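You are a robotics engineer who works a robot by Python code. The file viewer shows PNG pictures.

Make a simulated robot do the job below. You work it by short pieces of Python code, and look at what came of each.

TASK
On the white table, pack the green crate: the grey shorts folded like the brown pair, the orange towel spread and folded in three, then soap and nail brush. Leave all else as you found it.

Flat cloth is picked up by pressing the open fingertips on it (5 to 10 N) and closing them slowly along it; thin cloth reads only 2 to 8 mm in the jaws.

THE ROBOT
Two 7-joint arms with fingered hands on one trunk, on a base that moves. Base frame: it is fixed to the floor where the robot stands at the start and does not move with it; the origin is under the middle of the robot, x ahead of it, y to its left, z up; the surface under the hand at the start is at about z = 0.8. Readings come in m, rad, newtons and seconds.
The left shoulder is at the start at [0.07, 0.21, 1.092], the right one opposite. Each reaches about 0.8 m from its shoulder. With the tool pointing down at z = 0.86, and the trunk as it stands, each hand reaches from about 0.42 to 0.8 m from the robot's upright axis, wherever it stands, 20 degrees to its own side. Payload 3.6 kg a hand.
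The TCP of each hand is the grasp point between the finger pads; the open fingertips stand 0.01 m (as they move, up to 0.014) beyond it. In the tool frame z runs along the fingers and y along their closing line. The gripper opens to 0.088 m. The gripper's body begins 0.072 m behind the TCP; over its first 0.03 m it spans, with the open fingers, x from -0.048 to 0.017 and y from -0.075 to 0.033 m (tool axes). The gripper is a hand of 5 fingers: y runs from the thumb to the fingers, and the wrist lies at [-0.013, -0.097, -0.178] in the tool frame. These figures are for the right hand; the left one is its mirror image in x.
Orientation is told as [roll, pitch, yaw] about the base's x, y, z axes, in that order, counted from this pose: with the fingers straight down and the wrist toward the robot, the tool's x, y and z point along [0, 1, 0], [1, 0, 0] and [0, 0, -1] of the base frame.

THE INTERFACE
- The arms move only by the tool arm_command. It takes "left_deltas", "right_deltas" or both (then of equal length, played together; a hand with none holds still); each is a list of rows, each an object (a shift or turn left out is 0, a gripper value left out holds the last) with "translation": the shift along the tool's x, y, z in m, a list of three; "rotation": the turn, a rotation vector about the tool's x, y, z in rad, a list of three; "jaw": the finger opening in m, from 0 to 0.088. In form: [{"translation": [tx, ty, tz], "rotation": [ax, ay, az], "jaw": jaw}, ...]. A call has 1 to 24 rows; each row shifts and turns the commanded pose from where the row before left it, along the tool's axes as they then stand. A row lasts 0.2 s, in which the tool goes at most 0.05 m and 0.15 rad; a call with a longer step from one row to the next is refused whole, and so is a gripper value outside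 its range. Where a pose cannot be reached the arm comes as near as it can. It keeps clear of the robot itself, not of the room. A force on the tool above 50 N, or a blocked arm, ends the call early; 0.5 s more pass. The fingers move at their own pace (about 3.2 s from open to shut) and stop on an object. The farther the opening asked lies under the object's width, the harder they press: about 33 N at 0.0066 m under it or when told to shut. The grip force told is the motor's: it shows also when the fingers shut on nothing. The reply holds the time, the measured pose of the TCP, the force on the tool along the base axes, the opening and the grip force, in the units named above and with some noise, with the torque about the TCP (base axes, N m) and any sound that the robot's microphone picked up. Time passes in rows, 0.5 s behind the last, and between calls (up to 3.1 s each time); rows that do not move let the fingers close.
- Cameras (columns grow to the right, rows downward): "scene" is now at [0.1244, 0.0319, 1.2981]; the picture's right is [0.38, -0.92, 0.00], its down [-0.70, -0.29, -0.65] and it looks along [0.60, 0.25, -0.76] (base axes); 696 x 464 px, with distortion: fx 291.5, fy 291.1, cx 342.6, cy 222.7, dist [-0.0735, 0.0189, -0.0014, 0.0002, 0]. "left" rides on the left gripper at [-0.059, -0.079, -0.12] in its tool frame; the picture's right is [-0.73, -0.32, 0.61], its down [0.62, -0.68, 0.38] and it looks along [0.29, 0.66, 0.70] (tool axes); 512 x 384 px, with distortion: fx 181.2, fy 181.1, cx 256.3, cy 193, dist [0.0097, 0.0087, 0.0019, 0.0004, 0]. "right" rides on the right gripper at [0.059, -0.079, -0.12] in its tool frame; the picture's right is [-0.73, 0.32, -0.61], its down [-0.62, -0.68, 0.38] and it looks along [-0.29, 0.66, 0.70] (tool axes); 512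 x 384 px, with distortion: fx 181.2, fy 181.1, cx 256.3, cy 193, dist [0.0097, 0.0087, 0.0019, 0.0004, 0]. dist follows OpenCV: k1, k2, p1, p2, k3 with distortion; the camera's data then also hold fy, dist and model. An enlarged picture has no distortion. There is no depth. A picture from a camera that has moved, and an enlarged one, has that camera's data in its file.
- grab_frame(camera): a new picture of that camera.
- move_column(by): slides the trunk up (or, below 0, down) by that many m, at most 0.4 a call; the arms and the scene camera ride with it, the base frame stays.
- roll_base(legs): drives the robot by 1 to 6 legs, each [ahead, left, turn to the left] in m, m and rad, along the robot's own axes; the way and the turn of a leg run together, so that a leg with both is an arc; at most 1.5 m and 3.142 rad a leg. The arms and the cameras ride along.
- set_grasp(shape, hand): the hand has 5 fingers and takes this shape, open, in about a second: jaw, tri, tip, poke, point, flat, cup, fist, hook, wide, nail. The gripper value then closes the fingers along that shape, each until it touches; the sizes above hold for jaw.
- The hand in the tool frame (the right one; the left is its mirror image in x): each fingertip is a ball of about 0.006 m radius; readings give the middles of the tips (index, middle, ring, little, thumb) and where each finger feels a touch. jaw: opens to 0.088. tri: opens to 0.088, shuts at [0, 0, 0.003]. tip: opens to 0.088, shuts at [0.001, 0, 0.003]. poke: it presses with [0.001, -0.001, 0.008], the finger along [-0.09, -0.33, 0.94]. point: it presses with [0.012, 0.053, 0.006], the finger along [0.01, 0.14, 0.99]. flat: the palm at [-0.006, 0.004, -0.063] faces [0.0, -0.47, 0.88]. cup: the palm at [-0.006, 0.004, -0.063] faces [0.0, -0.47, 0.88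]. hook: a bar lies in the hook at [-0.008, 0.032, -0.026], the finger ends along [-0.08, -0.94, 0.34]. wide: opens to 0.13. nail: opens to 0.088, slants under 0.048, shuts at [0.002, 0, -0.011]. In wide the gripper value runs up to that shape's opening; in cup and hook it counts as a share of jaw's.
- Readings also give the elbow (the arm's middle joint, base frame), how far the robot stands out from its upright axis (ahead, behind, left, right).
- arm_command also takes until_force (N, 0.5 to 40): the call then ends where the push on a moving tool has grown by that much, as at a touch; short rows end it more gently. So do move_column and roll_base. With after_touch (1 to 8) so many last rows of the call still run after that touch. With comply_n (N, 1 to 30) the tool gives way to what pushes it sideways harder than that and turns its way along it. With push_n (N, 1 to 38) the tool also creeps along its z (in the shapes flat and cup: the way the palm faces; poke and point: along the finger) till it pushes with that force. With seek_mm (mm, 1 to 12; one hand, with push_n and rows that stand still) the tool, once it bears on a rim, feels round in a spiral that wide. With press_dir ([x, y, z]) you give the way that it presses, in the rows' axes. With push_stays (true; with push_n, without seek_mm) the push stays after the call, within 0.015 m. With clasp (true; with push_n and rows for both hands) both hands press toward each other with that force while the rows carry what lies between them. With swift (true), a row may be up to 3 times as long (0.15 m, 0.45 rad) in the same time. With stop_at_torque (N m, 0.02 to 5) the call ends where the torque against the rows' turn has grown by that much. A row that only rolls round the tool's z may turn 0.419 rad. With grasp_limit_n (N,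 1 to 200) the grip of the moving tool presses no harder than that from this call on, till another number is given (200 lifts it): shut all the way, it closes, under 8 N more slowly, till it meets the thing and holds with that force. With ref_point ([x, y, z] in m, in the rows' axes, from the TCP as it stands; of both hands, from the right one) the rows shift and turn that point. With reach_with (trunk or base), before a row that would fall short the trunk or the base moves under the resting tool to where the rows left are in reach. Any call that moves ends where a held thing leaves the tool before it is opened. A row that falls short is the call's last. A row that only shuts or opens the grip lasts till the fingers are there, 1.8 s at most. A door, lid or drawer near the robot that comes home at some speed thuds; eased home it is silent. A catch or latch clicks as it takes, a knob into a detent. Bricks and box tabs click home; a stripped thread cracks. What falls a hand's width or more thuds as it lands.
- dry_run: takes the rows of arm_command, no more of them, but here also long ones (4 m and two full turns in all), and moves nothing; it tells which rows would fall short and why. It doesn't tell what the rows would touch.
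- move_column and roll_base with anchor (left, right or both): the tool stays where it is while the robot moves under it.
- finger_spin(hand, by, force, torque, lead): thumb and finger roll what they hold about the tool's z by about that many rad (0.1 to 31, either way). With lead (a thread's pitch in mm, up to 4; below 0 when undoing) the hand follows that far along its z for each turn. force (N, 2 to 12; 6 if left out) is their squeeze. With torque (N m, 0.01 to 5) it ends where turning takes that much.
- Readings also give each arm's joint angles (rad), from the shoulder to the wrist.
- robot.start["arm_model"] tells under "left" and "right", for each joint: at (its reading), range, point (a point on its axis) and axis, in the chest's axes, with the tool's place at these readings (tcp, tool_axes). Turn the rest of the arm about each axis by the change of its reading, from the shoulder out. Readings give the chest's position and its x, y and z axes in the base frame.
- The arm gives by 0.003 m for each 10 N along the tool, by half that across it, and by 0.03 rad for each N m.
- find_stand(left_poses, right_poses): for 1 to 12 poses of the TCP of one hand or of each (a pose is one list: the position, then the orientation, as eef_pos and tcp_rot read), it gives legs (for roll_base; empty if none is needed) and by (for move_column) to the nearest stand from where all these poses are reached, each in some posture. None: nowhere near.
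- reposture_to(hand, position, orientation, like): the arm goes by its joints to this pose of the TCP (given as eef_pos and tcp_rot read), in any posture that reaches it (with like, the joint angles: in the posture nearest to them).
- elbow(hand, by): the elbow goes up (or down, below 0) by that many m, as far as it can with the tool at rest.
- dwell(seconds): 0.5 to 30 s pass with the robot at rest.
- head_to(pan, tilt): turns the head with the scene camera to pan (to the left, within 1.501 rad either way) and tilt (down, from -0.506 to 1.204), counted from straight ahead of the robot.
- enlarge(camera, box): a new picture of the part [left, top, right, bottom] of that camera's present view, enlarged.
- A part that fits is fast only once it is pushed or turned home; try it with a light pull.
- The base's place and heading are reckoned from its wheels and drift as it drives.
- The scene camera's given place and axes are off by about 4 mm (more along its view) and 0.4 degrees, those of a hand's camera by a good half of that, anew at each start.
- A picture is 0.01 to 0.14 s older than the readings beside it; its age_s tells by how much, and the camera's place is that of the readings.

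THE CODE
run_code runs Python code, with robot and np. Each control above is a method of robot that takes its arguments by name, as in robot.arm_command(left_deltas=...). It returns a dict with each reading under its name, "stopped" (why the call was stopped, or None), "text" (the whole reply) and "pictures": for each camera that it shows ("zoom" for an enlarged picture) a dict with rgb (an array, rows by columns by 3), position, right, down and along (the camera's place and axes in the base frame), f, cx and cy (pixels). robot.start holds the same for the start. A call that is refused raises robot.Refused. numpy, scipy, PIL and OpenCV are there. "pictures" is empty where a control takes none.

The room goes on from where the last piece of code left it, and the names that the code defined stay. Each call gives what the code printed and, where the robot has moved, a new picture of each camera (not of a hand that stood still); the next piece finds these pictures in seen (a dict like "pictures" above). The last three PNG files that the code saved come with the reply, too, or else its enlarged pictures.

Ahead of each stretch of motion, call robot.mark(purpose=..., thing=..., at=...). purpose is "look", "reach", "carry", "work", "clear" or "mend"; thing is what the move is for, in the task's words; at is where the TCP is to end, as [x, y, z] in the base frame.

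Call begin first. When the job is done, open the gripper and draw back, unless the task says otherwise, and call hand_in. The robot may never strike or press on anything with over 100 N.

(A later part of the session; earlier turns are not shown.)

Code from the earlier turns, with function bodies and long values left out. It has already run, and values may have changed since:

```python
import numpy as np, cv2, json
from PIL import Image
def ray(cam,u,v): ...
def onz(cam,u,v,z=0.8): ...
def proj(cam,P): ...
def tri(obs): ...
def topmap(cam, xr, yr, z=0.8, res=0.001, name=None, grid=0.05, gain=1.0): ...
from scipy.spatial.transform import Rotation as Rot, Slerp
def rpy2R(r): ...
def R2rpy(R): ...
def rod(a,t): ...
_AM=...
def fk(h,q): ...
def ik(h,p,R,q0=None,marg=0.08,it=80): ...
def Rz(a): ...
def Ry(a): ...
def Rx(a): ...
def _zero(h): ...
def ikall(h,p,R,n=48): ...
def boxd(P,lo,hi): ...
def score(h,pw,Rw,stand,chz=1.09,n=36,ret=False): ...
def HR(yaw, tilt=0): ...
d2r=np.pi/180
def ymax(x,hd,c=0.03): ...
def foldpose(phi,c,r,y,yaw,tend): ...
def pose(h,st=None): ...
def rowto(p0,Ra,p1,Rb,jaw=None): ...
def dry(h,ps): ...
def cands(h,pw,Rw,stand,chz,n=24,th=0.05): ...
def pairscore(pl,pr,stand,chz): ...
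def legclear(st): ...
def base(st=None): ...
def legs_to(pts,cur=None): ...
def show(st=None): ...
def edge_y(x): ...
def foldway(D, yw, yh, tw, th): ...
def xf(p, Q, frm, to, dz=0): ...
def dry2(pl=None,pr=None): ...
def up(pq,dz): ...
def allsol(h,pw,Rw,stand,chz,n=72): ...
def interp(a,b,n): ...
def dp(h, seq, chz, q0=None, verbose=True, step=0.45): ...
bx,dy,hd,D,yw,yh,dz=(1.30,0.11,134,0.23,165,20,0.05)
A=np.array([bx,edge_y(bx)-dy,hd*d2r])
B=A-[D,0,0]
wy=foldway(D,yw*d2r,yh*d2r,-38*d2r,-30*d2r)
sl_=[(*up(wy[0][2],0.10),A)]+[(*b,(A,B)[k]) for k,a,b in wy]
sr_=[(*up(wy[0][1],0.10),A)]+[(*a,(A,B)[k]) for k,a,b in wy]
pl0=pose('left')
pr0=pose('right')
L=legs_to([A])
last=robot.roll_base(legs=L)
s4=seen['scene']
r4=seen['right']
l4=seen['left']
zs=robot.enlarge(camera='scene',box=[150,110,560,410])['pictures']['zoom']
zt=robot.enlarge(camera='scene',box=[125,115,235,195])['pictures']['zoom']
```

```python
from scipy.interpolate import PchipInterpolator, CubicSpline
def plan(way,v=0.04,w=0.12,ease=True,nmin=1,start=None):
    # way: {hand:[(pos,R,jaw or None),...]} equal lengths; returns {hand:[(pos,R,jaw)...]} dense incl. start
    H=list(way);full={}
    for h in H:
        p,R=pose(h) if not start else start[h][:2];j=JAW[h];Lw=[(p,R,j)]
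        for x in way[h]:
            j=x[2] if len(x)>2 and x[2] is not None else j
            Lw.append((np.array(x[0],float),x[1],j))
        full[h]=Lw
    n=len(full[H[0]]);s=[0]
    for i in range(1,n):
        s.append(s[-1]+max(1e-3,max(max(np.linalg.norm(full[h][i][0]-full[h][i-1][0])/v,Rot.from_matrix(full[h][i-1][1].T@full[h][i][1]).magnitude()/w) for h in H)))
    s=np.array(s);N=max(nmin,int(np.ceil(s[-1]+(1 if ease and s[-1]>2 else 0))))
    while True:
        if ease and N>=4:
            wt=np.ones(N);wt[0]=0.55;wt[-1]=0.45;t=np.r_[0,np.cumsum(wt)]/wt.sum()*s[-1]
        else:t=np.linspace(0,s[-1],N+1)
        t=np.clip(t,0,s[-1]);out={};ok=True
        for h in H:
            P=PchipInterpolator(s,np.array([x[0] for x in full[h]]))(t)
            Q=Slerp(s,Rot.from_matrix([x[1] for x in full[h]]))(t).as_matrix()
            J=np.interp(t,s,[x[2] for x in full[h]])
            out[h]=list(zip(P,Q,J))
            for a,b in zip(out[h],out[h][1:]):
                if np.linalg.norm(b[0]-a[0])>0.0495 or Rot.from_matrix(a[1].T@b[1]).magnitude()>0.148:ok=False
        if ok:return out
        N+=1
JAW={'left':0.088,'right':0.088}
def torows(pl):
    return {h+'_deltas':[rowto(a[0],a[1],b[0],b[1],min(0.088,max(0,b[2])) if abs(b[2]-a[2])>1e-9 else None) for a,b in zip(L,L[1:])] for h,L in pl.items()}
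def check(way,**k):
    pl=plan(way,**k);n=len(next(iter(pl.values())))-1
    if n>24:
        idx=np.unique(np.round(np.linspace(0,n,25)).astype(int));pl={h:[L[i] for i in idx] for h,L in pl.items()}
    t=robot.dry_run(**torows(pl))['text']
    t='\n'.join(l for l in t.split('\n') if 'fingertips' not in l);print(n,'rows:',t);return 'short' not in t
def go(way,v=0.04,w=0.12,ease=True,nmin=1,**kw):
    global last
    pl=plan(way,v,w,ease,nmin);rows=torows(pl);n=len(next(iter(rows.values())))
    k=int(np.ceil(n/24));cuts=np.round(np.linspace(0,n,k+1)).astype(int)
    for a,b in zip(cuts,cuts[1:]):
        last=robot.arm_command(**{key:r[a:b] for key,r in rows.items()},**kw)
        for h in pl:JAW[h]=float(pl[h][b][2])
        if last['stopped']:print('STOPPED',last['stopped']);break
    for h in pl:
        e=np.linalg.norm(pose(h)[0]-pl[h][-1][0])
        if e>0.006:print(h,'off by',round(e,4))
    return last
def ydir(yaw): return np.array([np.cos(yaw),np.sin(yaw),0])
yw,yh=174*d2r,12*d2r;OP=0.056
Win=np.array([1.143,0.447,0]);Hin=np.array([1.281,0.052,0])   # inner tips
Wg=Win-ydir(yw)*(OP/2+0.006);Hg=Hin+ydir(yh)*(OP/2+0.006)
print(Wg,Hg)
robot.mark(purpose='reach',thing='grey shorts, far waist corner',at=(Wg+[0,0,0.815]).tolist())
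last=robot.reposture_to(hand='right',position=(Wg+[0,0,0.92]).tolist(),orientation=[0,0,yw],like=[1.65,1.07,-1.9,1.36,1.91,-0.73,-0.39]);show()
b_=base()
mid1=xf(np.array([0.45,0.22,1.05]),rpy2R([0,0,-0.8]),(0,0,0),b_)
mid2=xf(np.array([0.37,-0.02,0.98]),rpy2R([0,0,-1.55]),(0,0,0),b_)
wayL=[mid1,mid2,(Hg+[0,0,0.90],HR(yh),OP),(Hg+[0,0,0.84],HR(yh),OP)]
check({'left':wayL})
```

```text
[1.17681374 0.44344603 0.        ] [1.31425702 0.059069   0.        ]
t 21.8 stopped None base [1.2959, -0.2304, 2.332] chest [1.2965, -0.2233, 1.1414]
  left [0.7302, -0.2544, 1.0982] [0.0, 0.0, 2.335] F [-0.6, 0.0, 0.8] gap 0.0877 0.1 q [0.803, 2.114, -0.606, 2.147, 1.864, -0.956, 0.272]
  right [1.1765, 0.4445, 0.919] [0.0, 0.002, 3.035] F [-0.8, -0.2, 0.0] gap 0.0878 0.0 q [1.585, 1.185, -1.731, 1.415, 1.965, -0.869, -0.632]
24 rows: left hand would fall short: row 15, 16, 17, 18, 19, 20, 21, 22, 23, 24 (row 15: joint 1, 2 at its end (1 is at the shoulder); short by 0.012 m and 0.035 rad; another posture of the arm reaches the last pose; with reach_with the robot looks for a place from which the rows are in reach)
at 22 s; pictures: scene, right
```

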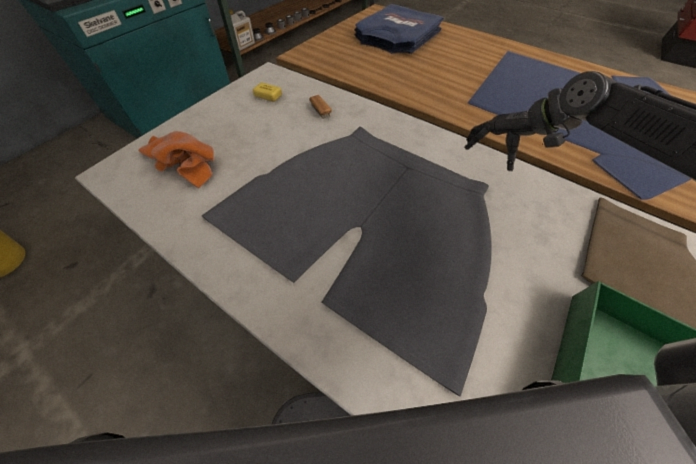

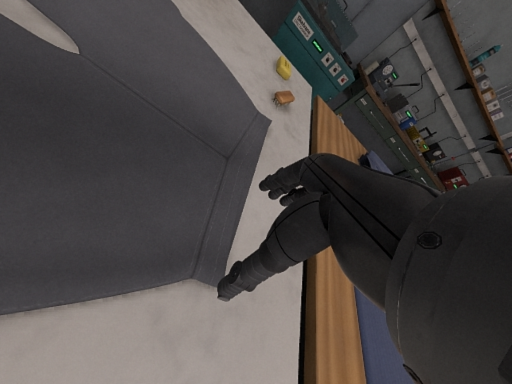

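```python
def jpath(h,q1,n=8):
    q0=np.array(last[h+'_joint angles']);b=base();c=np.array(last['chest position'])
    for t in np.linspace(0,1,n):
        P,Q,pts,ax=fk(h,q0+(np.array(q1)-q0)*t);print('  tcp',(Rz(b[2])@P+c).round(2),'elbow',(Rz(b[2])@pts[3]+c).round(2))
r_=dp('left',[(Hg+[0,0,0.92],HR(yh),base()),(Hg+[0,0,0.81],HR(yh),base())],1.141)
jpath('left',r_[0][0])
robot.mark(purpose='reach',thing='grey shorts, far hem corner',at=(Hg+[0,0,0.815]).tolist())
last=robot.reposture_to(hand='left',position=(Hg+[0,0,0.92]).tolist(),orientation=[0,0,yh],like=r_[0][0].tolist());show()
```

```text
left cost 0.5 min margin 0.26
   [ 1.28 -0.14 -1.53  1.9   1.4  -1.09 -0.13] 0.26 [ 0.36  0.14 -0.08]
   [ 0.95 -0.1  -1.61  1.78  1.15 -1.1  -0.32] 0.3 [ 0.31  0.15 -0.18]
  tcp [ 0.73 -0.25  1.1 ] elbow [ 0.96 -0.57  1.26]
  tcp [ 0.75 -0.18  1.04] elbow [ 0.89 -0.54  1.19]
  tcp [ 0.79 -0.1   0.98] elbow [ 0.84 -0.49  1.13]
  tcp [ 0.87 -0.02  0.95] elbow [ 0.81 -0.41  1.08]
  tcp [0.97 0.05 0.94] elbow [ 0.81 -0.31  1.05]
  tcp [1.08 0.09 0.93] elbow [ 0.83 -0.21  1.03]
  tcp [1.2  0.09 0.93] elbow [ 0.88 -0.13  1.04]
  tcp [1.31 0.07 0.92] elbow [ 0.95 -0.06  1.06]
t 26.1 stopped None base [1.2959, -0.2303, 2.332] chest [1.2976, -0.2209, 1.1403]
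  left [1.3145, 0.059, 0.9201] [-0.002, 0.0, 0.208] F [0.1, 0.2, 1.2] gap 0.0877 0.1 q [1.272, -0.138, -1.525, 1.929, 1.379, -1.11, -0.099]
  right [1.177, 0.4453, 0.9189] [0.002, 0.002, 3.035] F [-0.4, -0.4, 0.2] gap 0.0878 0.0 q [1.592, 1.189, -1.731, 1.422, 1.96, -0.873, -0.623]
at 26 s; pictures: scene, left
```

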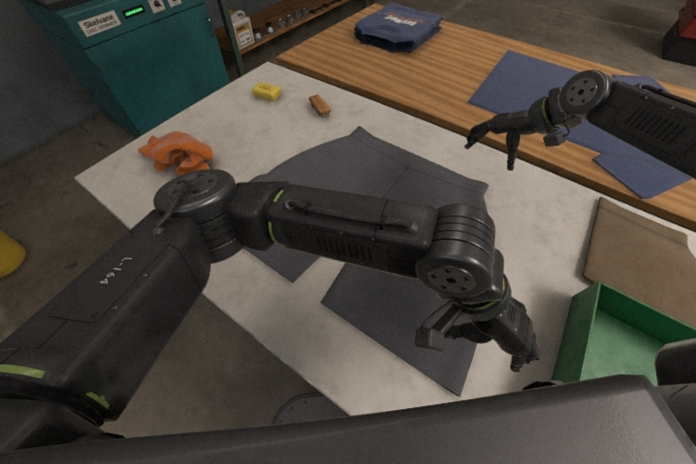

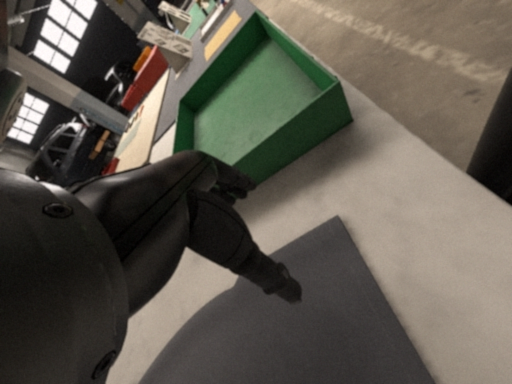

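```python
l5=seen['left'];r5=robot.grab_frame(camera='right')['pictures']['right']
print('hemFo',tri([(s4,461,395),(l5,338,217)]),onz(l5,338,217,0.808))
print('waistband seam end',tri([(s4,484,194),(r5,192,278)]),onz(r5,192,278,0.81))
print('crotch',tri([(s4,360,227),(r5,78,52)]))
print('waistN',tri([(s4,360,127),(r5,272,121)]))
cl=lambda y:1.018-0.05*(y-0.187)   # centre line x at y
ax_=np.array([-0.05,1,0])/np.hypot(0.05,1);nx=np.array([ax_[1],-ax_[0],0])
def foot(p): 
    c=np.array([cl(0.187),0.187,0]);return c+ax_*((p-c)@ax_)
Wc=Win-ydir(yw)*0.006;Hc=Hin+ydir(yh)*0.006
Wf,Hf=foot(Wc),foot(Hc);rw=(Wc-Wf)@nx;rh=(Hc-Hf)@nx;print(Wf,Hf,rw,rh)
def fold1(D,tw,th,z0=0.812):
    d=D/2;hw=max(0.075,np.sqrt(max(0,rw**2-d**2))*0.98);hh=hw+0.115
    P=[(0,rw-0.004,0.025,rh-0.006,0.035,0.03),(0,(rw+d)/2,hw*0.7,(rh+d)/2+0.025,hh*0.68,0.17),(0,d,hw,d,hh,0.35),(1,-d,hw,-d,hh,0.35),(1,-(rw+d)/2+0.003,hw*0.7,-(rh+d)/2-0.025,hh*0.65,0.7),(1,-rw+0.008,0.02,-rh+0.012,0.02,1)]
    return [(k,(Wf+nx*a+[0,0,z0+b],HR(yw,tw*f)),(Hf+nx*c+[0,0,z0+e],HR(yh,th*f))) for k,a,b,c,e,f in P]
D=0.22;wy=fold1(D,-38*d2r,-32*d2r);A=base();B=A-D*nx
pl=[(Hg+[0,0,0.812],HR(yh)),(Hc+[0,0,0.812],HR(yh))]+[xf(*b,(A,B)[k],A) for k,a,b in wy]
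pr=[(Wg+[0,0,0.812],HR(yw)),(Wc+[0,0,0.812],HR(yw))]+[xf(*a,(A,B)[k],A) for k,a,b in wy]
print(dry2(pl,pr));print([ (a[0].round(3),b[0].round(3)) for k,a,b in wy])
```

```text
hemFo (array([1.34161474, 0.01492026, 0.81126366]), [0.0021, 0.0021]) [1.3412274 0.0138059 0.808    ]
waistband seam end (array([1.20455885, 0.45345996, 0.80484592]), [0.0041, 0.0041]) [1.20956056 0.45080019 0.81      ]
crotch (array([1.01644628, 0.18748657, 0.8005294 ]), [0.0006, 0.0006])
waistN (array([0.80596031, 0.47483575, 0.80723105]), [0.0003, 0.0003])
[1.0053903  0.43919399 0.        ] [1.02534145 0.0401711  0.        ] 0.14375618976537796 0.26185414574769683
every row is in reach
[(array([1.145, 0.446, 0.837]), array([1.281, 0.053, 0.847])), (array([1.132, 0.446, 0.875]), array([1.236, 0.051, 0.952])), (array([1.115, 0.445, 0.903]), array([1.135, 0.046, 1.018])), (array([0.896, 0.434, 0.903]), array([0.915, 0.035, 1.018])), (array([0.882, 0.433, 0.875]), array([0.815, 0.03 , 0.946])), (array([0.87 , 0.432, 0.832]), array([0.776, 0.028, 0.832]))]
at 26 s; pictures: scene
```

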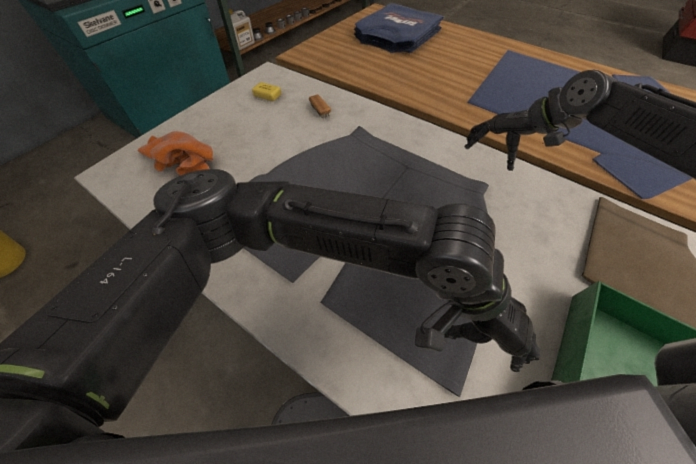

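```python
Win=np.array([1.148,0.447,0]);Wg=Win-ydir(yw)*(OP/2+0.006)
robot.mark(purpose='reach',thing='grey shorts, far side seam',at=(Wg+[0,0,0.815]).tolist())
go({'left':[(Hg+[0,0,0.827],HR(yh),OP)],'right':[(Wg+[0,0,0.827],HR(yw),OP)]},nmin=6);show()
last=robot.arm_command(left_deltas=[{}]*4,right_deltas=[{}]*4,push_n=6)
print(last['text'])
```

```text
t 28.5 stopped None base [1.2959, -0.2303, 2.332] chest [1.2976, -0.221, 1.1405]
  left [1.3137, 0.0591, 0.8267] [-0.002, 0.0, 0.208] F [0.5, 0.4, 0.6] gap 0.0574 0.0 q [1.016, -0.096, -1.627, 1.836, 1.182, -1.08, -0.246]
  right [1.1812, 0.442, 0.8282] [0.0, 0.002, 3.037] F [0.0, 0.1, 0.0] gap 0.0578 0.1 q [1.381, 1.141, -1.733, 1.351, 2.018, -0.689, -0.759]
  > left joints allow a turn about the tool's z of: [0.873, -0.873]
  > right joints allow a turn about the tool's z of: [0.175, -0.873]
time: 29.7
left_eef_pos: [1.3139, 0.0595, 0.823]
left_tcp_rot: [-0.002, 0.0, 0.208]
left_wrist_force: [0.4, 0.2, 1.1]
left_mean force: [0.04, 0.27, 0.87]
left_ft_torque: [-0.02, 0.12, -0.01]
left_finger_gap: 0.0574
left_gripper_force: 0.0
left_shape: jaw
left_fingertips: [[-0.0049, 0.0324, 0.0039], [0.0091, 0.0339, 0.0034], [0.0227, 0.0344, 0.0], [0.036, 0.0361, -0.0113], [0.0001, -0.0336, 0.0027]]
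left_joint angles: [1.009, -0.096, -1.634, 1.827, 1.178, -1.075, -0.253]
left_elbow: [0.963, -0.095, 0.978]
right_eef_pos: [1.1809, 0.442, 0.8195]
right_tcp_rot: [0.002, 0.002, 3.035]
right_wrist_force: [-0.1, 0.2, 0.3]
right_mean force: [-0.2, 0.07, 0.07]
right_ft_torque: [-0.03, -0.03, -0.01]
right_finger_gap: 0.0578
right_gripper_force: 0.2
right_shape: jaw
right_fingertips: [[0.0044, 0.0331, 0.0039], [-0.0089, 0.0342, 0.0027], [-0.023, 0.0349, -0.0003], [-0.0352, 0.0356, -0.0108], [0.0001, -0.0341, 0.0033]]
right_joint angles: [1.358, 1.133, -1.728, 1.335, 2.028, -0.677, -0.777]
right_elbow: [1.488, 0.265, 1.103]
left joints allow a turn about the tool's z of: [0.873, -0.873]
right joints allow a turn about the tool's z of: [0.175, -0.873]
trunk travel left (down, up): [-0.677, 0.263]
robot x, y, heading: [1.2959, -0.2303, 2.332]
stands out: [0.62, 0.27, 0.27, 0.54]
chest position: [1.2976, -0.2209, 1.1405]
chest axes: [[-0.6921, 0.7218, -0.0026], [-0.7218, -0.6921, 0.002], [-0.0003, 0.0033, 1.0]]
head pan, tilt: [-0.098, 0.951]
at 30 s; pictures: scene, right, left
```

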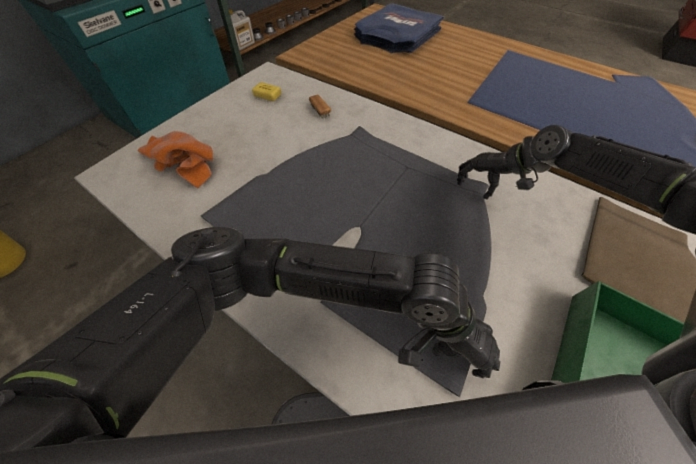

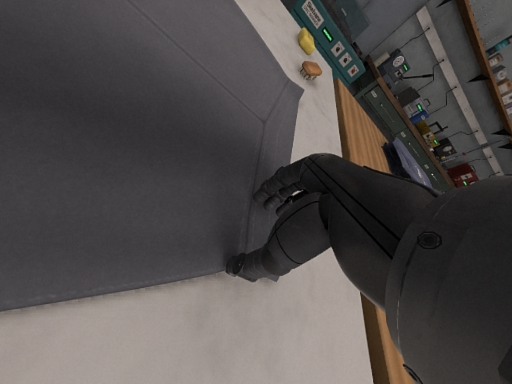

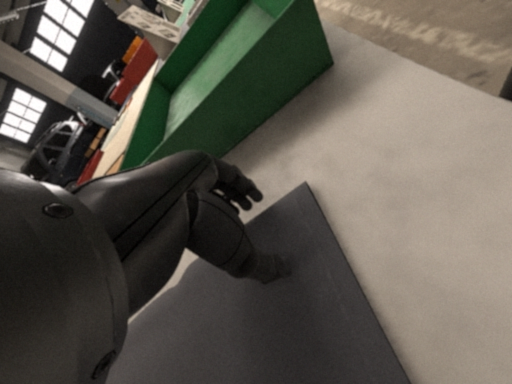

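```python
robot.mark(purpose='work',thing='pinch the grey shorts at the far side seam',at=(Wg+[0,0,0.81]).tolist())
last=robot.arm_command(left_deltas=[{}]*10,right_deltas=[{}]*10,push_n=6)
show();print(last['left_fingertips'],last['right_fingertips'])
```

```text
t 32.3 stopped None base [1.2959, -0.2303, 2.332] chest [1.2981, -0.222, 1.1405]
  left [1.3142, 0.059, 0.8105] [-0.002, 0.002, 0.208] F [0.6, -0.6, 2.5] gap 0.054 0.1 q [0.991, -0.093, -1.653, 1.806, 1.164, -1.056, -0.271]
  right [1.1808, 0.4422, 0.8106] [-0.002, -0.005, 3.035] F [0.8, -0.2, 6.0] gap 0.054 0.1 q [1.326, 1.121, -1.716, 1.316, 2.046, -0.658, -0.805]
  > left_mean force: [0.35, 0.16, 1.34]
  > right_mean force: [0.08, -0.11, 3.44]
  > left joints allow a turn about the tool's z of: [0.873, -0.873]
  > right joints allow a turn about the tool's z of: [0.175, -0.873]
[[-0.0049, 0.0324, 0.0039], [0.0091, 0.0339, 0.0034], [0.0227, 0.0344, 0.0], [0.036, 0.0361, -0.0113], [-0.0007, -0.0349, 0.0019]] [[0.0041, 0.0345, 0.0042], [-0.0083, 0.0329, 0.0033], [-0.023, 0.0349, -0.0003], [-0.0352, 0.0356, -0.0108], [0.0001, -0.0337, 0.0024]]
at 32 s; pictures: scene, right, left
```

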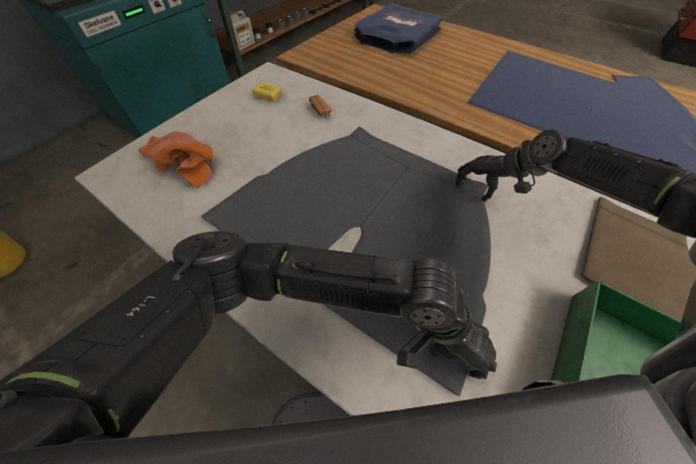

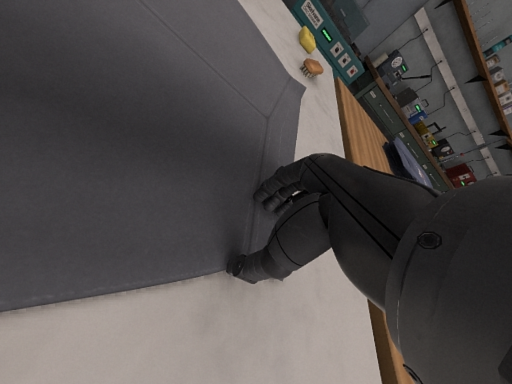

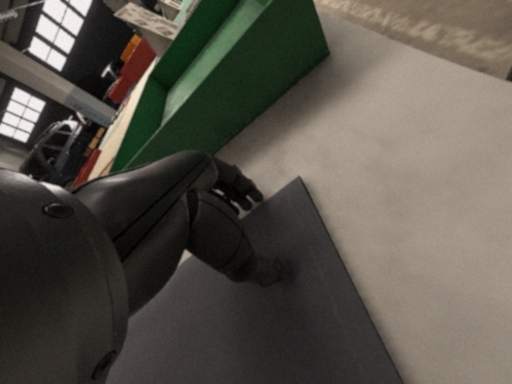

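```python
def pinchrows(op,shift,n=None,pre=2,post=4):
    n=n or int(np.ceil(op/0.005))
    return [{}]*pre+[{'translation':[0,shift/n,0],'jaw':float(max(0,op*(1-(i+1)/n)))} for i in range(n)]+[{}]*post
last=robot.arm_command(left_deltas=pinchrows(0.054,-0.024,pre=4),right_deltas=pinchrows(0.054,0.024,pre=4),push_n=7)
JAW={'left':0.0,'right':0.0}
show();print(last['left_fingertips'],last['right_fingertips'])
```

```text
t 36.8 stopped None base [1.2958, -0.2303, 2.332] chest [1.2979, -0.2226, 1.1406]
  left [1.2908, 0.0539, 0.8116] [0.0, 0.0, 0.208] F [-0.8, 0.6, 7.5] gap 0.0 32.9 q [1.004, -0.021, -1.639, 1.854, 1.19, -1.054, -0.304]
  right [1.1567, 0.4448, 0.8103] [0.0, -0.004, 3.035] F [2.0, 0.1, 8.4] gap 0.0085 33.1 q [1.325, 1.051, -1.703, 1.255, 2.033, -0.667, -0.78]
  > left_mean force: [-0.41, 0.5, 7.48]
  > right_mean force: [1.85, 0.02, 8.2]
  > left joints allow a turn about the tool's z of: [1.222, -0.873]
  > right joints allow a turn about the tool's z of: [0.175, -0.698]
[[-0.0061, 0.0031, 0.0036], [0.0101, 0.0018, 0.0042], [0.0238, -0.0004, -0.0002], [0.0362, 0.0006, -0.0097], [-0.0005, -0.009, 0.0025]] [[0.0063, 0.0115, 0.0028], [-0.008, 0.0111, 0.0022], [-0.0227, 0.0073, 0.0003], [-0.0363, 0.0083, -0.0102], [0.0022, 0.0007, -0.0021]]
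at 37 s; pictures: scene, right, left
```

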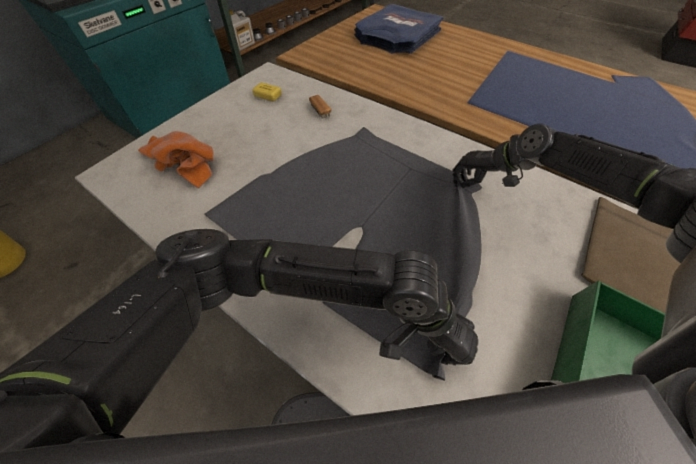

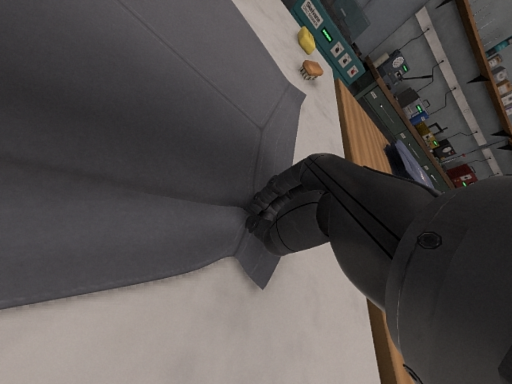

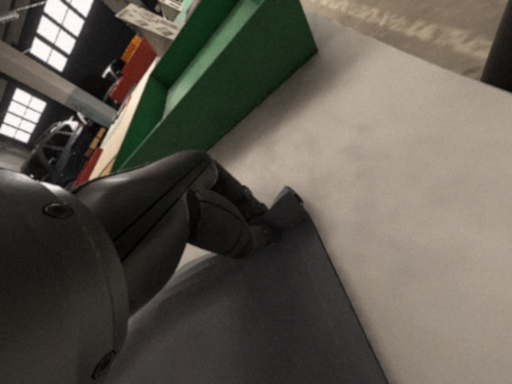

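```python
Wc=pose('right')[0]*[1,1,0];Hc=pose('left')[0]*[1,1,0]
cl=lambda y:1.021-0.05*(y-0.187)
Wf,Hf=foot(Wc),foot(Hc);rw=(Wc-Wf)@nx;rh=(Hc-Hf)@nx;print(rw,rh)
wy=fold1(D,-38*d2r,-32*d2r)
robot.mark(purpose='work',thing='fold the grey shorts leg on leg',at=wy[-1][1][0].tolist())
go({'right':[wy[0][1],wy[1][1]],'left':[wy[0][2],wy[1][2]]},v=0.022);show()
```

```text
0.1484046100338592 0.2628166842140104
t 39.1 stopped None base [1.2959, -0.2303, 2.332] chest [1.2969, -0.2208, 1.1417]
  left [1.2393, 0.0514, 0.9545] [-0.019, -0.092, 0.216] F [-0.5, 0.9, -0.2] gap 0.0 33.3 q [1.243, 0.12, -1.372, 2.049, 1.546, -1.143, -0.265]
  right [1.138, 0.444, 0.8768] [-0.012, 0.113, 3.04] F [-0.2, -0.9, -0.2] gap 0.005 32.9 q [1.517, 1.009, -1.733, 1.293, 1.859, -0.88, -0.545]
  > left joints allow a turn about the tool's z of: [1.396, -1.047]
  > right joints allow a turn about the tool's z of: [2.269, -0.698]
at 39 s; pictures: scene, right, left
```

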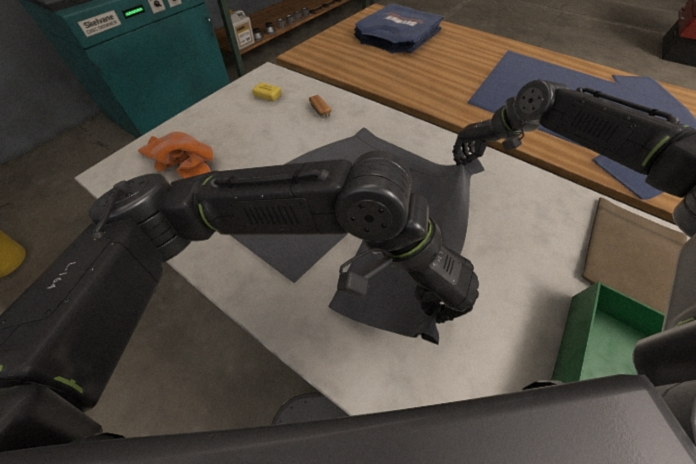

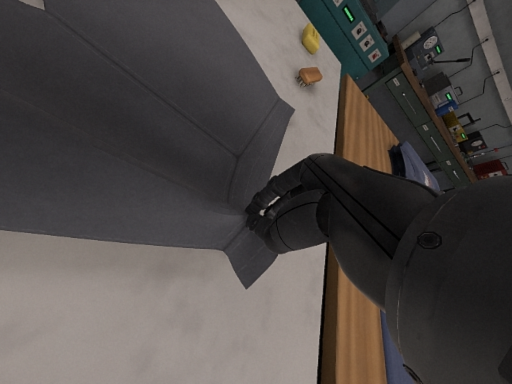

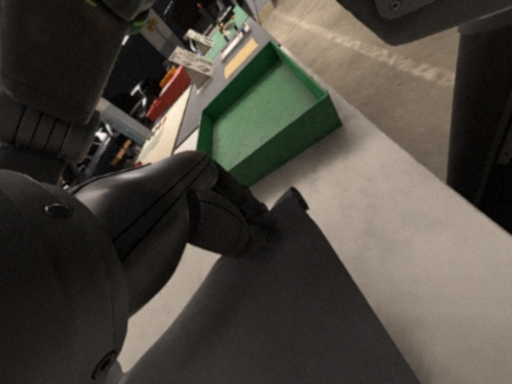

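```python
go({'right':[wy[2][1]],'left':[wy[2][2]]},v=0.03)
A=base();B=A-D*nx
last=robot.roll_base(legs=legs_to([B]));show()
```

```text
t 43.6 stopped None base [1.0807, -0.236, 2.336] chest [1.0798, -0.2312, 1.1414]
  left [0.9229, 0.0368, 1.0242] [-0.042, -0.192, 0.204] F [0.8, 0.4, 0.3] gap 0.0 32.7 q [1.37, 0.403, -1.229, 2.018, 1.979, -1.182, -0.564]
  right [0.9041, 0.4333, 0.9096] [-0.028, 0.23, 3.03] F [-0.4, -1.0, 0.5] gap 0.0049 32.6 q [1.637, 0.899, -1.801, 1.225, 1.822, -1.025, -0.45]
at 44 s; pictures: scene, right, left
```

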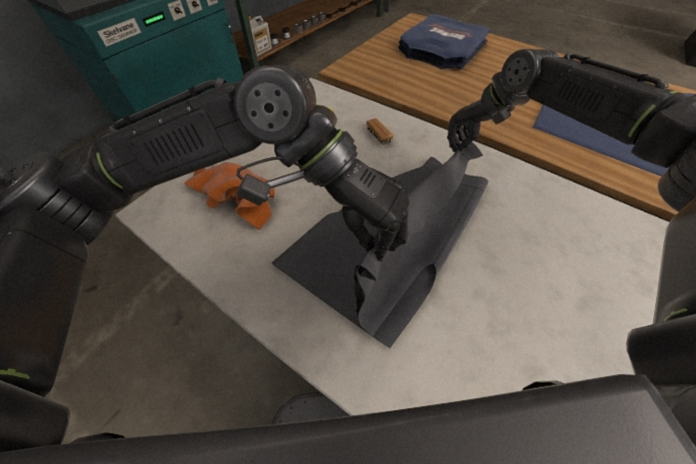

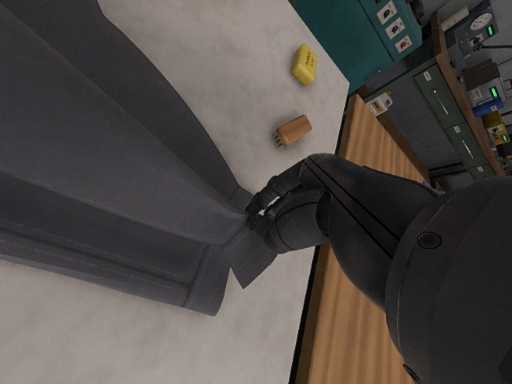

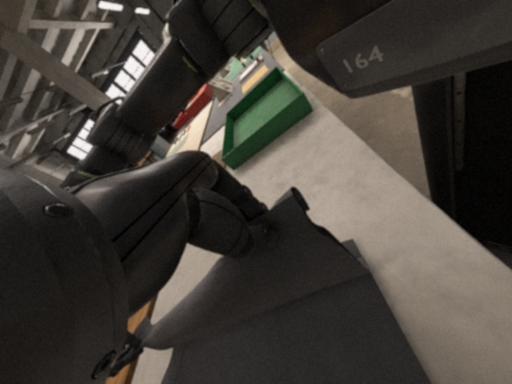

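```python
s6=seen['scene'];r6=seen['right']
zs=robot.enlarge(camera='scene',box=[255,130,555,360])['pictures']['zoom']
Image.fromarray(np.clip(zs['rgb']*2.0,0,255).astype(np.uint8)).save('a.png')
a=topmap(zs,(0.62,1.15),(-0.1,0.58),z=0.805,res=0.001,grid=0.05,gain=1.8)
b=topmap(r6,(0.62,1.15),(-0.1,0.58),z=0.805,res=0.001,grid=0.05,gain=1.6)
Image.fromarray(np.vstack([a,b])).save('b.png')
zr=robot.enlarge(camera='right',box=[150,150,350,330])['pictures']['zoom']
Image.fromarray(np.clip(zr['rgb']*1.8,0,255).astype(np.uint8)).save('c.png')
```

```text
at 44 s; pictures: a.png, b.png, c.png
```

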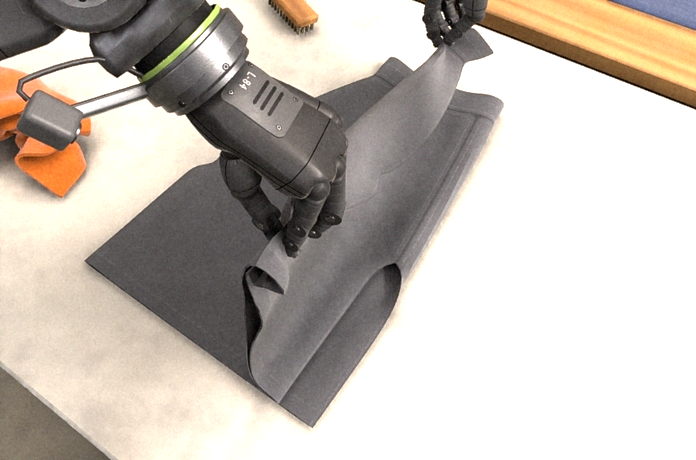

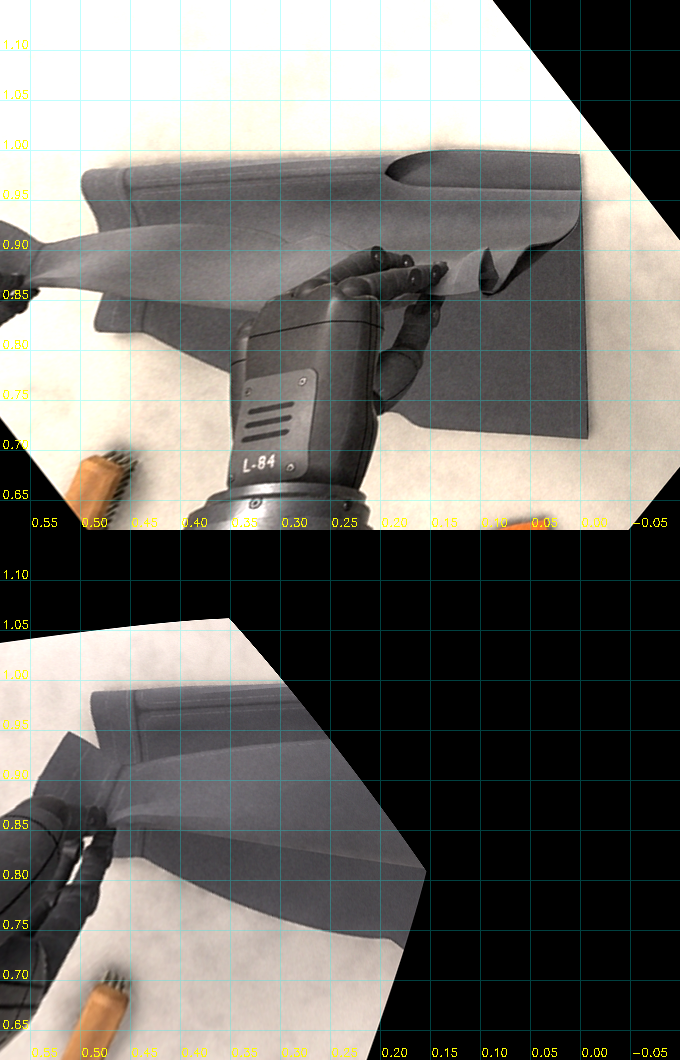

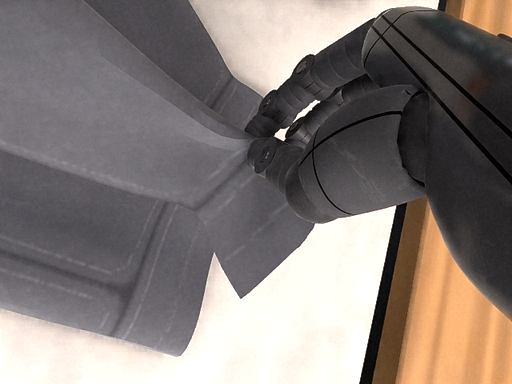

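```python
tw,th=-40*d2r,-35*d2r
wR=[([0.975,0.438,0.935],HR(yw,tw*0.35)),([0.96,0.438,0.915],HR(yw,tw*0.5)),([0.92,0.437,0.872],HR(yw,tw*0.78)),([0.884,0.436,0.835],HR(yw,tw))]
wL=[([1.005,0.045,1.052],HR(yh,th*0.35)),([0.95,0.043,0.995],HR(yh,th*0.5)),([0.85,0.04,0.91],HR(yh,th*0.78)),([0.777,0.037,0.835],HR(yh,th))]
if check({'right':wR,'left':wL},v=0.025):
    robot.mark(purpose='work',thing='fold the grey shorts leg on leg',at=wR[-1][0])
    go({'right':wR,'left':wL},v=0.025);show()
```

```text
18 rows: every row is in reach
t 48.5 stopped None base [1.0807, -0.236, 2.336] chest [1.0784, -0.2316, 1.1415]
  left [0.7762, 0.0361, 0.8349] [-0.141, -0.593, 0.248] F [1.9, 0.8, 1.7] gap 0.0 33.1 q [0.991, 0.567, -1.347, 1.354, 2.391, -1.368, -1.595]
  right [0.8823, 0.4366, 0.8353] [-0.093, 0.695, 2.999] F [-1.5, -1.5, 1.4] gap 0.0038 33.5 q [1.475, 0.372, -1.911, 0.511, 1.768, -1.309, -0.585]
  > left joints allow a turn about the tool's z of: [0.175, -1.222]
  > right joints allow a turn about the tool's z of: [1.396, 0.0]
at 49 s; pictures: scene, right, left
```

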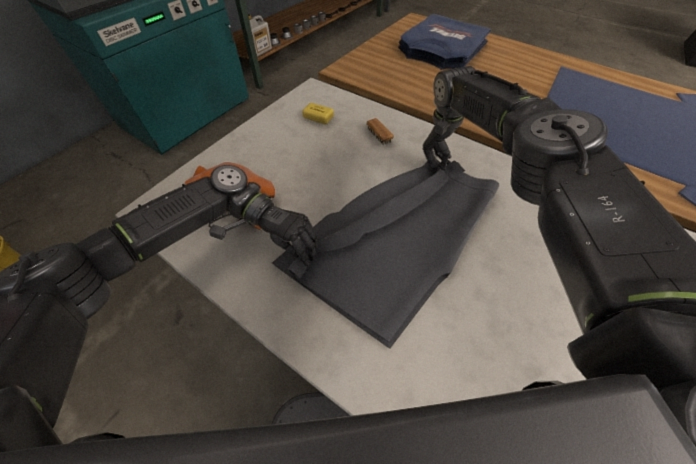

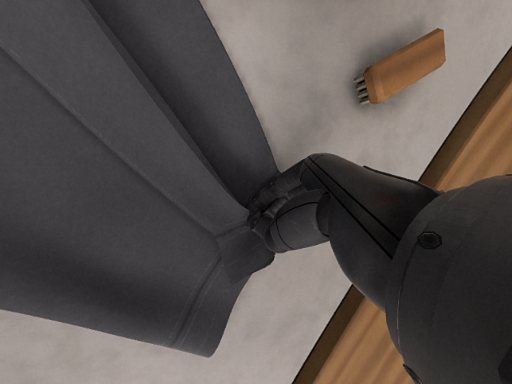

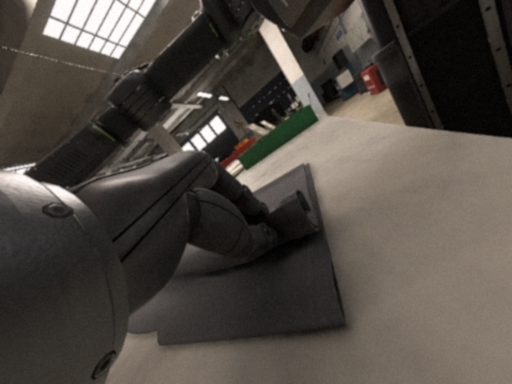

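```python
def zoom(cam,box,name,g=1.8):
    z=robot.enlarge(camera=cam,box=box)['pictures']['zoom']
    if name:Image.fromarray(np.clip(z['rgb']*g,0,255).astype(np.uint8)).save(name)
    return z
zs=zoom('scene',[255,140,525,360],'a.png',2.2)
topmap(zs,(0.62,1.1),(-0.1,0.58),z=0.81,res=0.001,grid=0.05,gain=2.0,name='b.png')
zoom('left',[140,140,380,350],'c.png',2.4);
```

```text
at 49 s; pictures: a.png, b.png, c.png
```

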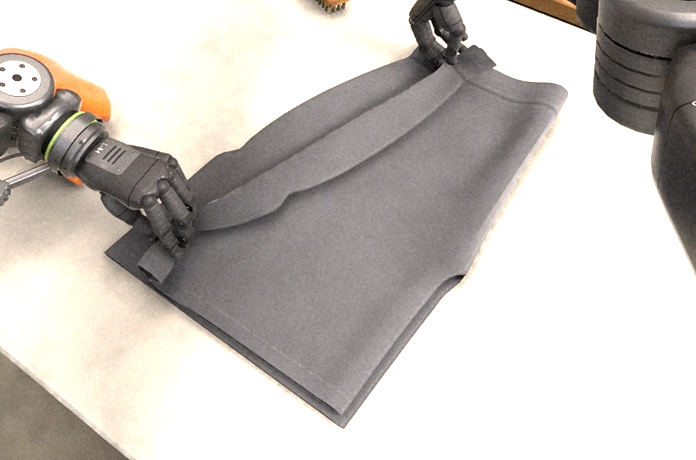

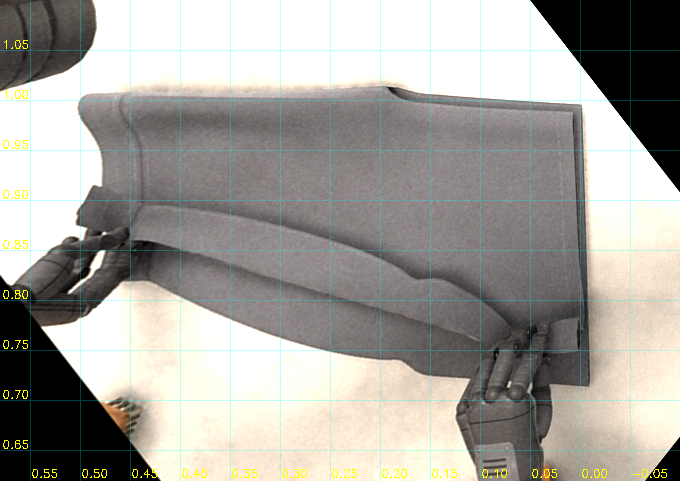

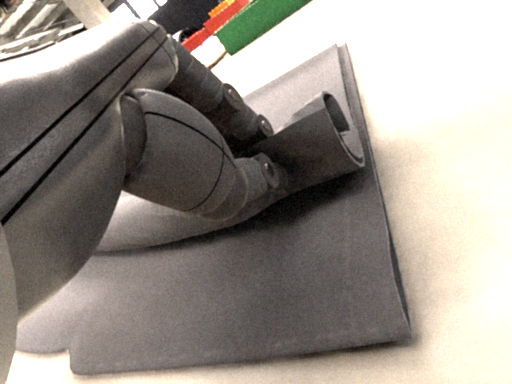

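```python
robot.mark(purpose='clear',thing='grey shorts',at=last['right_eef_pos'])
last=robot.arm_command(left_deltas=[{'jaw':0.035},{},{}],right_deltas=[{'jaw':0.035},{},{}]);JAW={'left':0.035,'right':0.035};show()
zs=zoom('scene',[255,140,525,360],'a.png',2.2)
```

```text
t 51.6 stopped None base [1.0807, -0.236, 2.336] chest [1.0782, -0.2316, 1.1414]
  left [0.7767, 0.0369, 0.8343] [-0.143, -0.593, 0.25] F [0.0, -1.6, 2.0] gap 0.0367 0.2 q [0.991, 0.564, -1.347, 1.353, 2.389, -1.367, -1.592]
  right [0.8832, 0.4357, 0.8342] [-0.094, 0.695, 2.998] F [-1.5, 0.7, 1.2] gap 0.0347 0.0 q [1.477, 0.384, -1.913, 0.538, 1.763, -1.304, -0.572]
  > left_mean force: [0.9, -0.86, 1.79]
  > right_mean force: [-1.34, 0.2, 1.44]
  > left joints allow a turn about the tool's z of: [0.175, -1.222]
  > right joints allow a turn about the tool's z of: [1.396, 0.0]
at 52 s; pictures: scene, right, left, a.png
```

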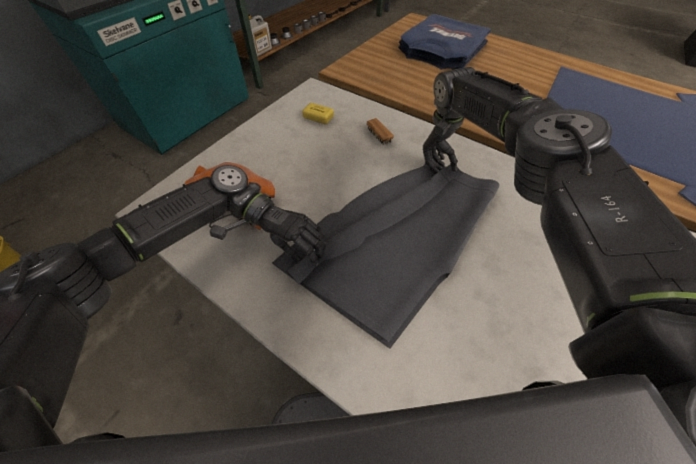

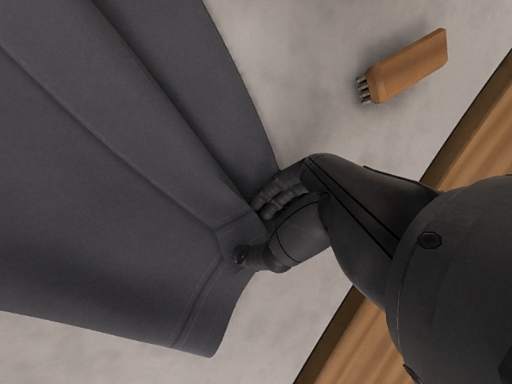

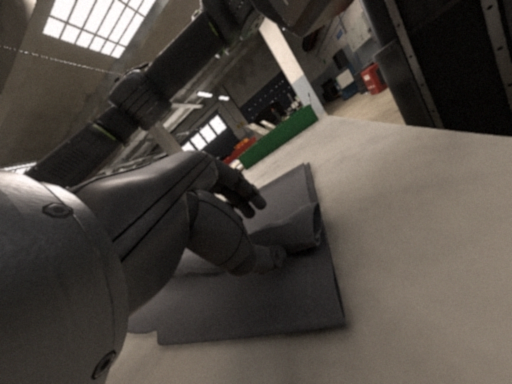

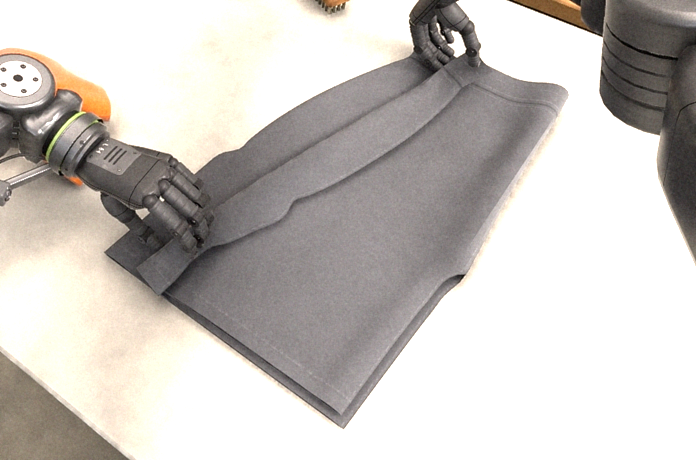

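```python
topmap(zs,(0.62,1.1),(-0.1,0.58),z=0.82,res=0.001,grid=0.05,gain=2.0,name='b.png')
r7=seen['right']
print(tri([(zs,462,85),(r7,218,233)]))
```

```text
(array([0.90147716, 0.41634901, 0.82323033]), [0.0031, 0.0031])
at 52 s; pictures: b.png
```

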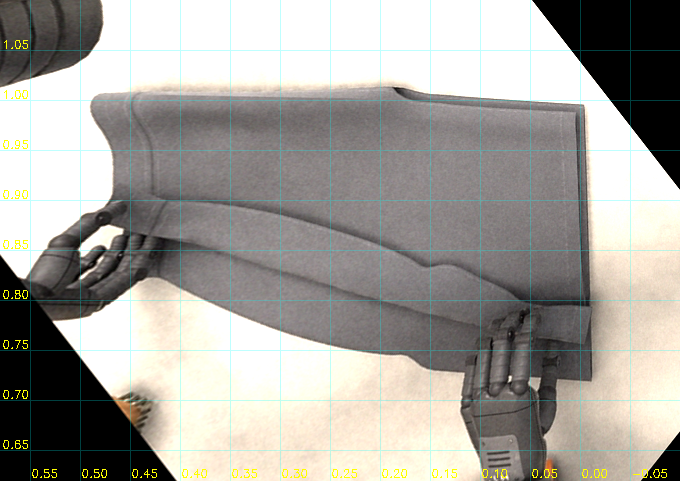

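```python
def attip(h,tip,Q,jaw,which):
    # TCP so that the fingers ('f') or the thumb ('t') centre is at tip
    o=np.array([0,(jaw/2+0.006)*(1 if which=='f' else -1),0.003])
    return (np.array(tip,float)-Q@o,Q,jaw)
QL=HR(12*d2r,10*d2r);QR=HR(192*d2r,10*d2r)
wL=[attip('left',[0.825,0.085,0.865],HR(yh,-12*d2r),0.055,'f'),attip('left',[0.852,0.115,0.842],QL,0.07,'f'),attip('left',[0.848,0.115,0.818],QL,0.07,'f'),attip('left',[0.79,0.122,0.818],QL,0.06,'f'),attip('left',[0.735,0.128,0.819],QL,0.045,'f'),attip('left',[0.715,0.125,0.85],QL,0.04,'f'),attip('left',[0.72,0.10,0.93],QL,0.04,'f')]
wR=[attip('right',[0.912,0.405,0.865],HR(182*d2r,-15*d2r),0.055,'t'),attip('right',[0.913,0.345,0.842],QR,0.07,'t'),attip('right',[0.908,0.345,0.818],QR,0.07,'t'),attip('right',[0.85,0.357,0.818],QR,0.06,'t'),attip('right',[0.785,0.37,0.819],QR,0.045,'t'),attip('right',[0.77,0.375,0.85],QR,0.04,'t'),attip('right',[0.82,0.40,0.93],QR,0.04,'t')]
ok=check({'left':wL,'right':wR},v=0.02)
```

```text
23 rows: every row is in reach
at 52 s; pictures: scene
```

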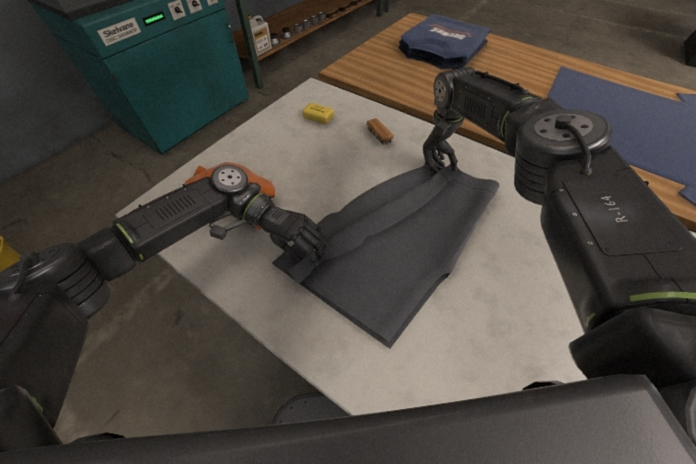

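```python
robot.mark(purpose='work',thing='smooth the turned-back seam of the grey shorts',at=wR[4][0].tolist())
go({'left':wL[:3],'right':wR[:3]},v=0.02);show()
go({'left':wL[3:5],'right':wR[3:5]},v=0.012);show()
zs=zoom('scene',[255,140,525,360],'a.png',2.2)
```

```text
t 54.9 stopped None base [1.0807, -0.236, 2.336] chest [1.0794, -0.2313, 1.1426]
  left [0.8094, 0.1071, 0.8288] [0.038, 0.169, 0.216] F [-0.6, 0.7, 0.5] gap 0.0682 0.1 q [1.351, 0.33, -1.663, 1.585, 1.723, -1.082, -0.967]
  right [0.8701, 0.3367, 0.8282] [-0.035, -0.173, -2.923] F [-0.3, -0.2, -0.8] gap 0.0706 0.0 q [1.236, 1.035, -1.585, 1.513, 2.056, -0.6, -0.951]
  > left joints allow a turn about the tool's z of: [1.222, -2.793]
  > right joints allow a turn about the tool's z of: [0.175, -1.047]
t 57.5 stopped None base [1.0807, -0.236, 2.336] chest [1.0785, -0.2312, 1.1416]
  left [0.7073, 0.1216, 0.8264] [0.038, 0.169, 0.216] F [-0.2, 0.6, -0.1] gap 0.045 0.1 q [1.346, 0.368, -1.606, 1.29, 1.852, -1.208, -1.311]
  right [0.7571, 0.3646, 0.827] [-0.033, -0.173, -2.932] F [0.2, -0.2, -0.3] gap 0.0454 0.1 q [1.265, 0.635, -1.527, 1.012, 2.107, -0.716, -1.021]
  > left joints allow a turn about the tool's z of: [0.698, -3.491]
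  > right joints allow a turn about the tool's z of: [0.349, -0.524]
at 58 s; pictures: scene, right, left, a.png
```

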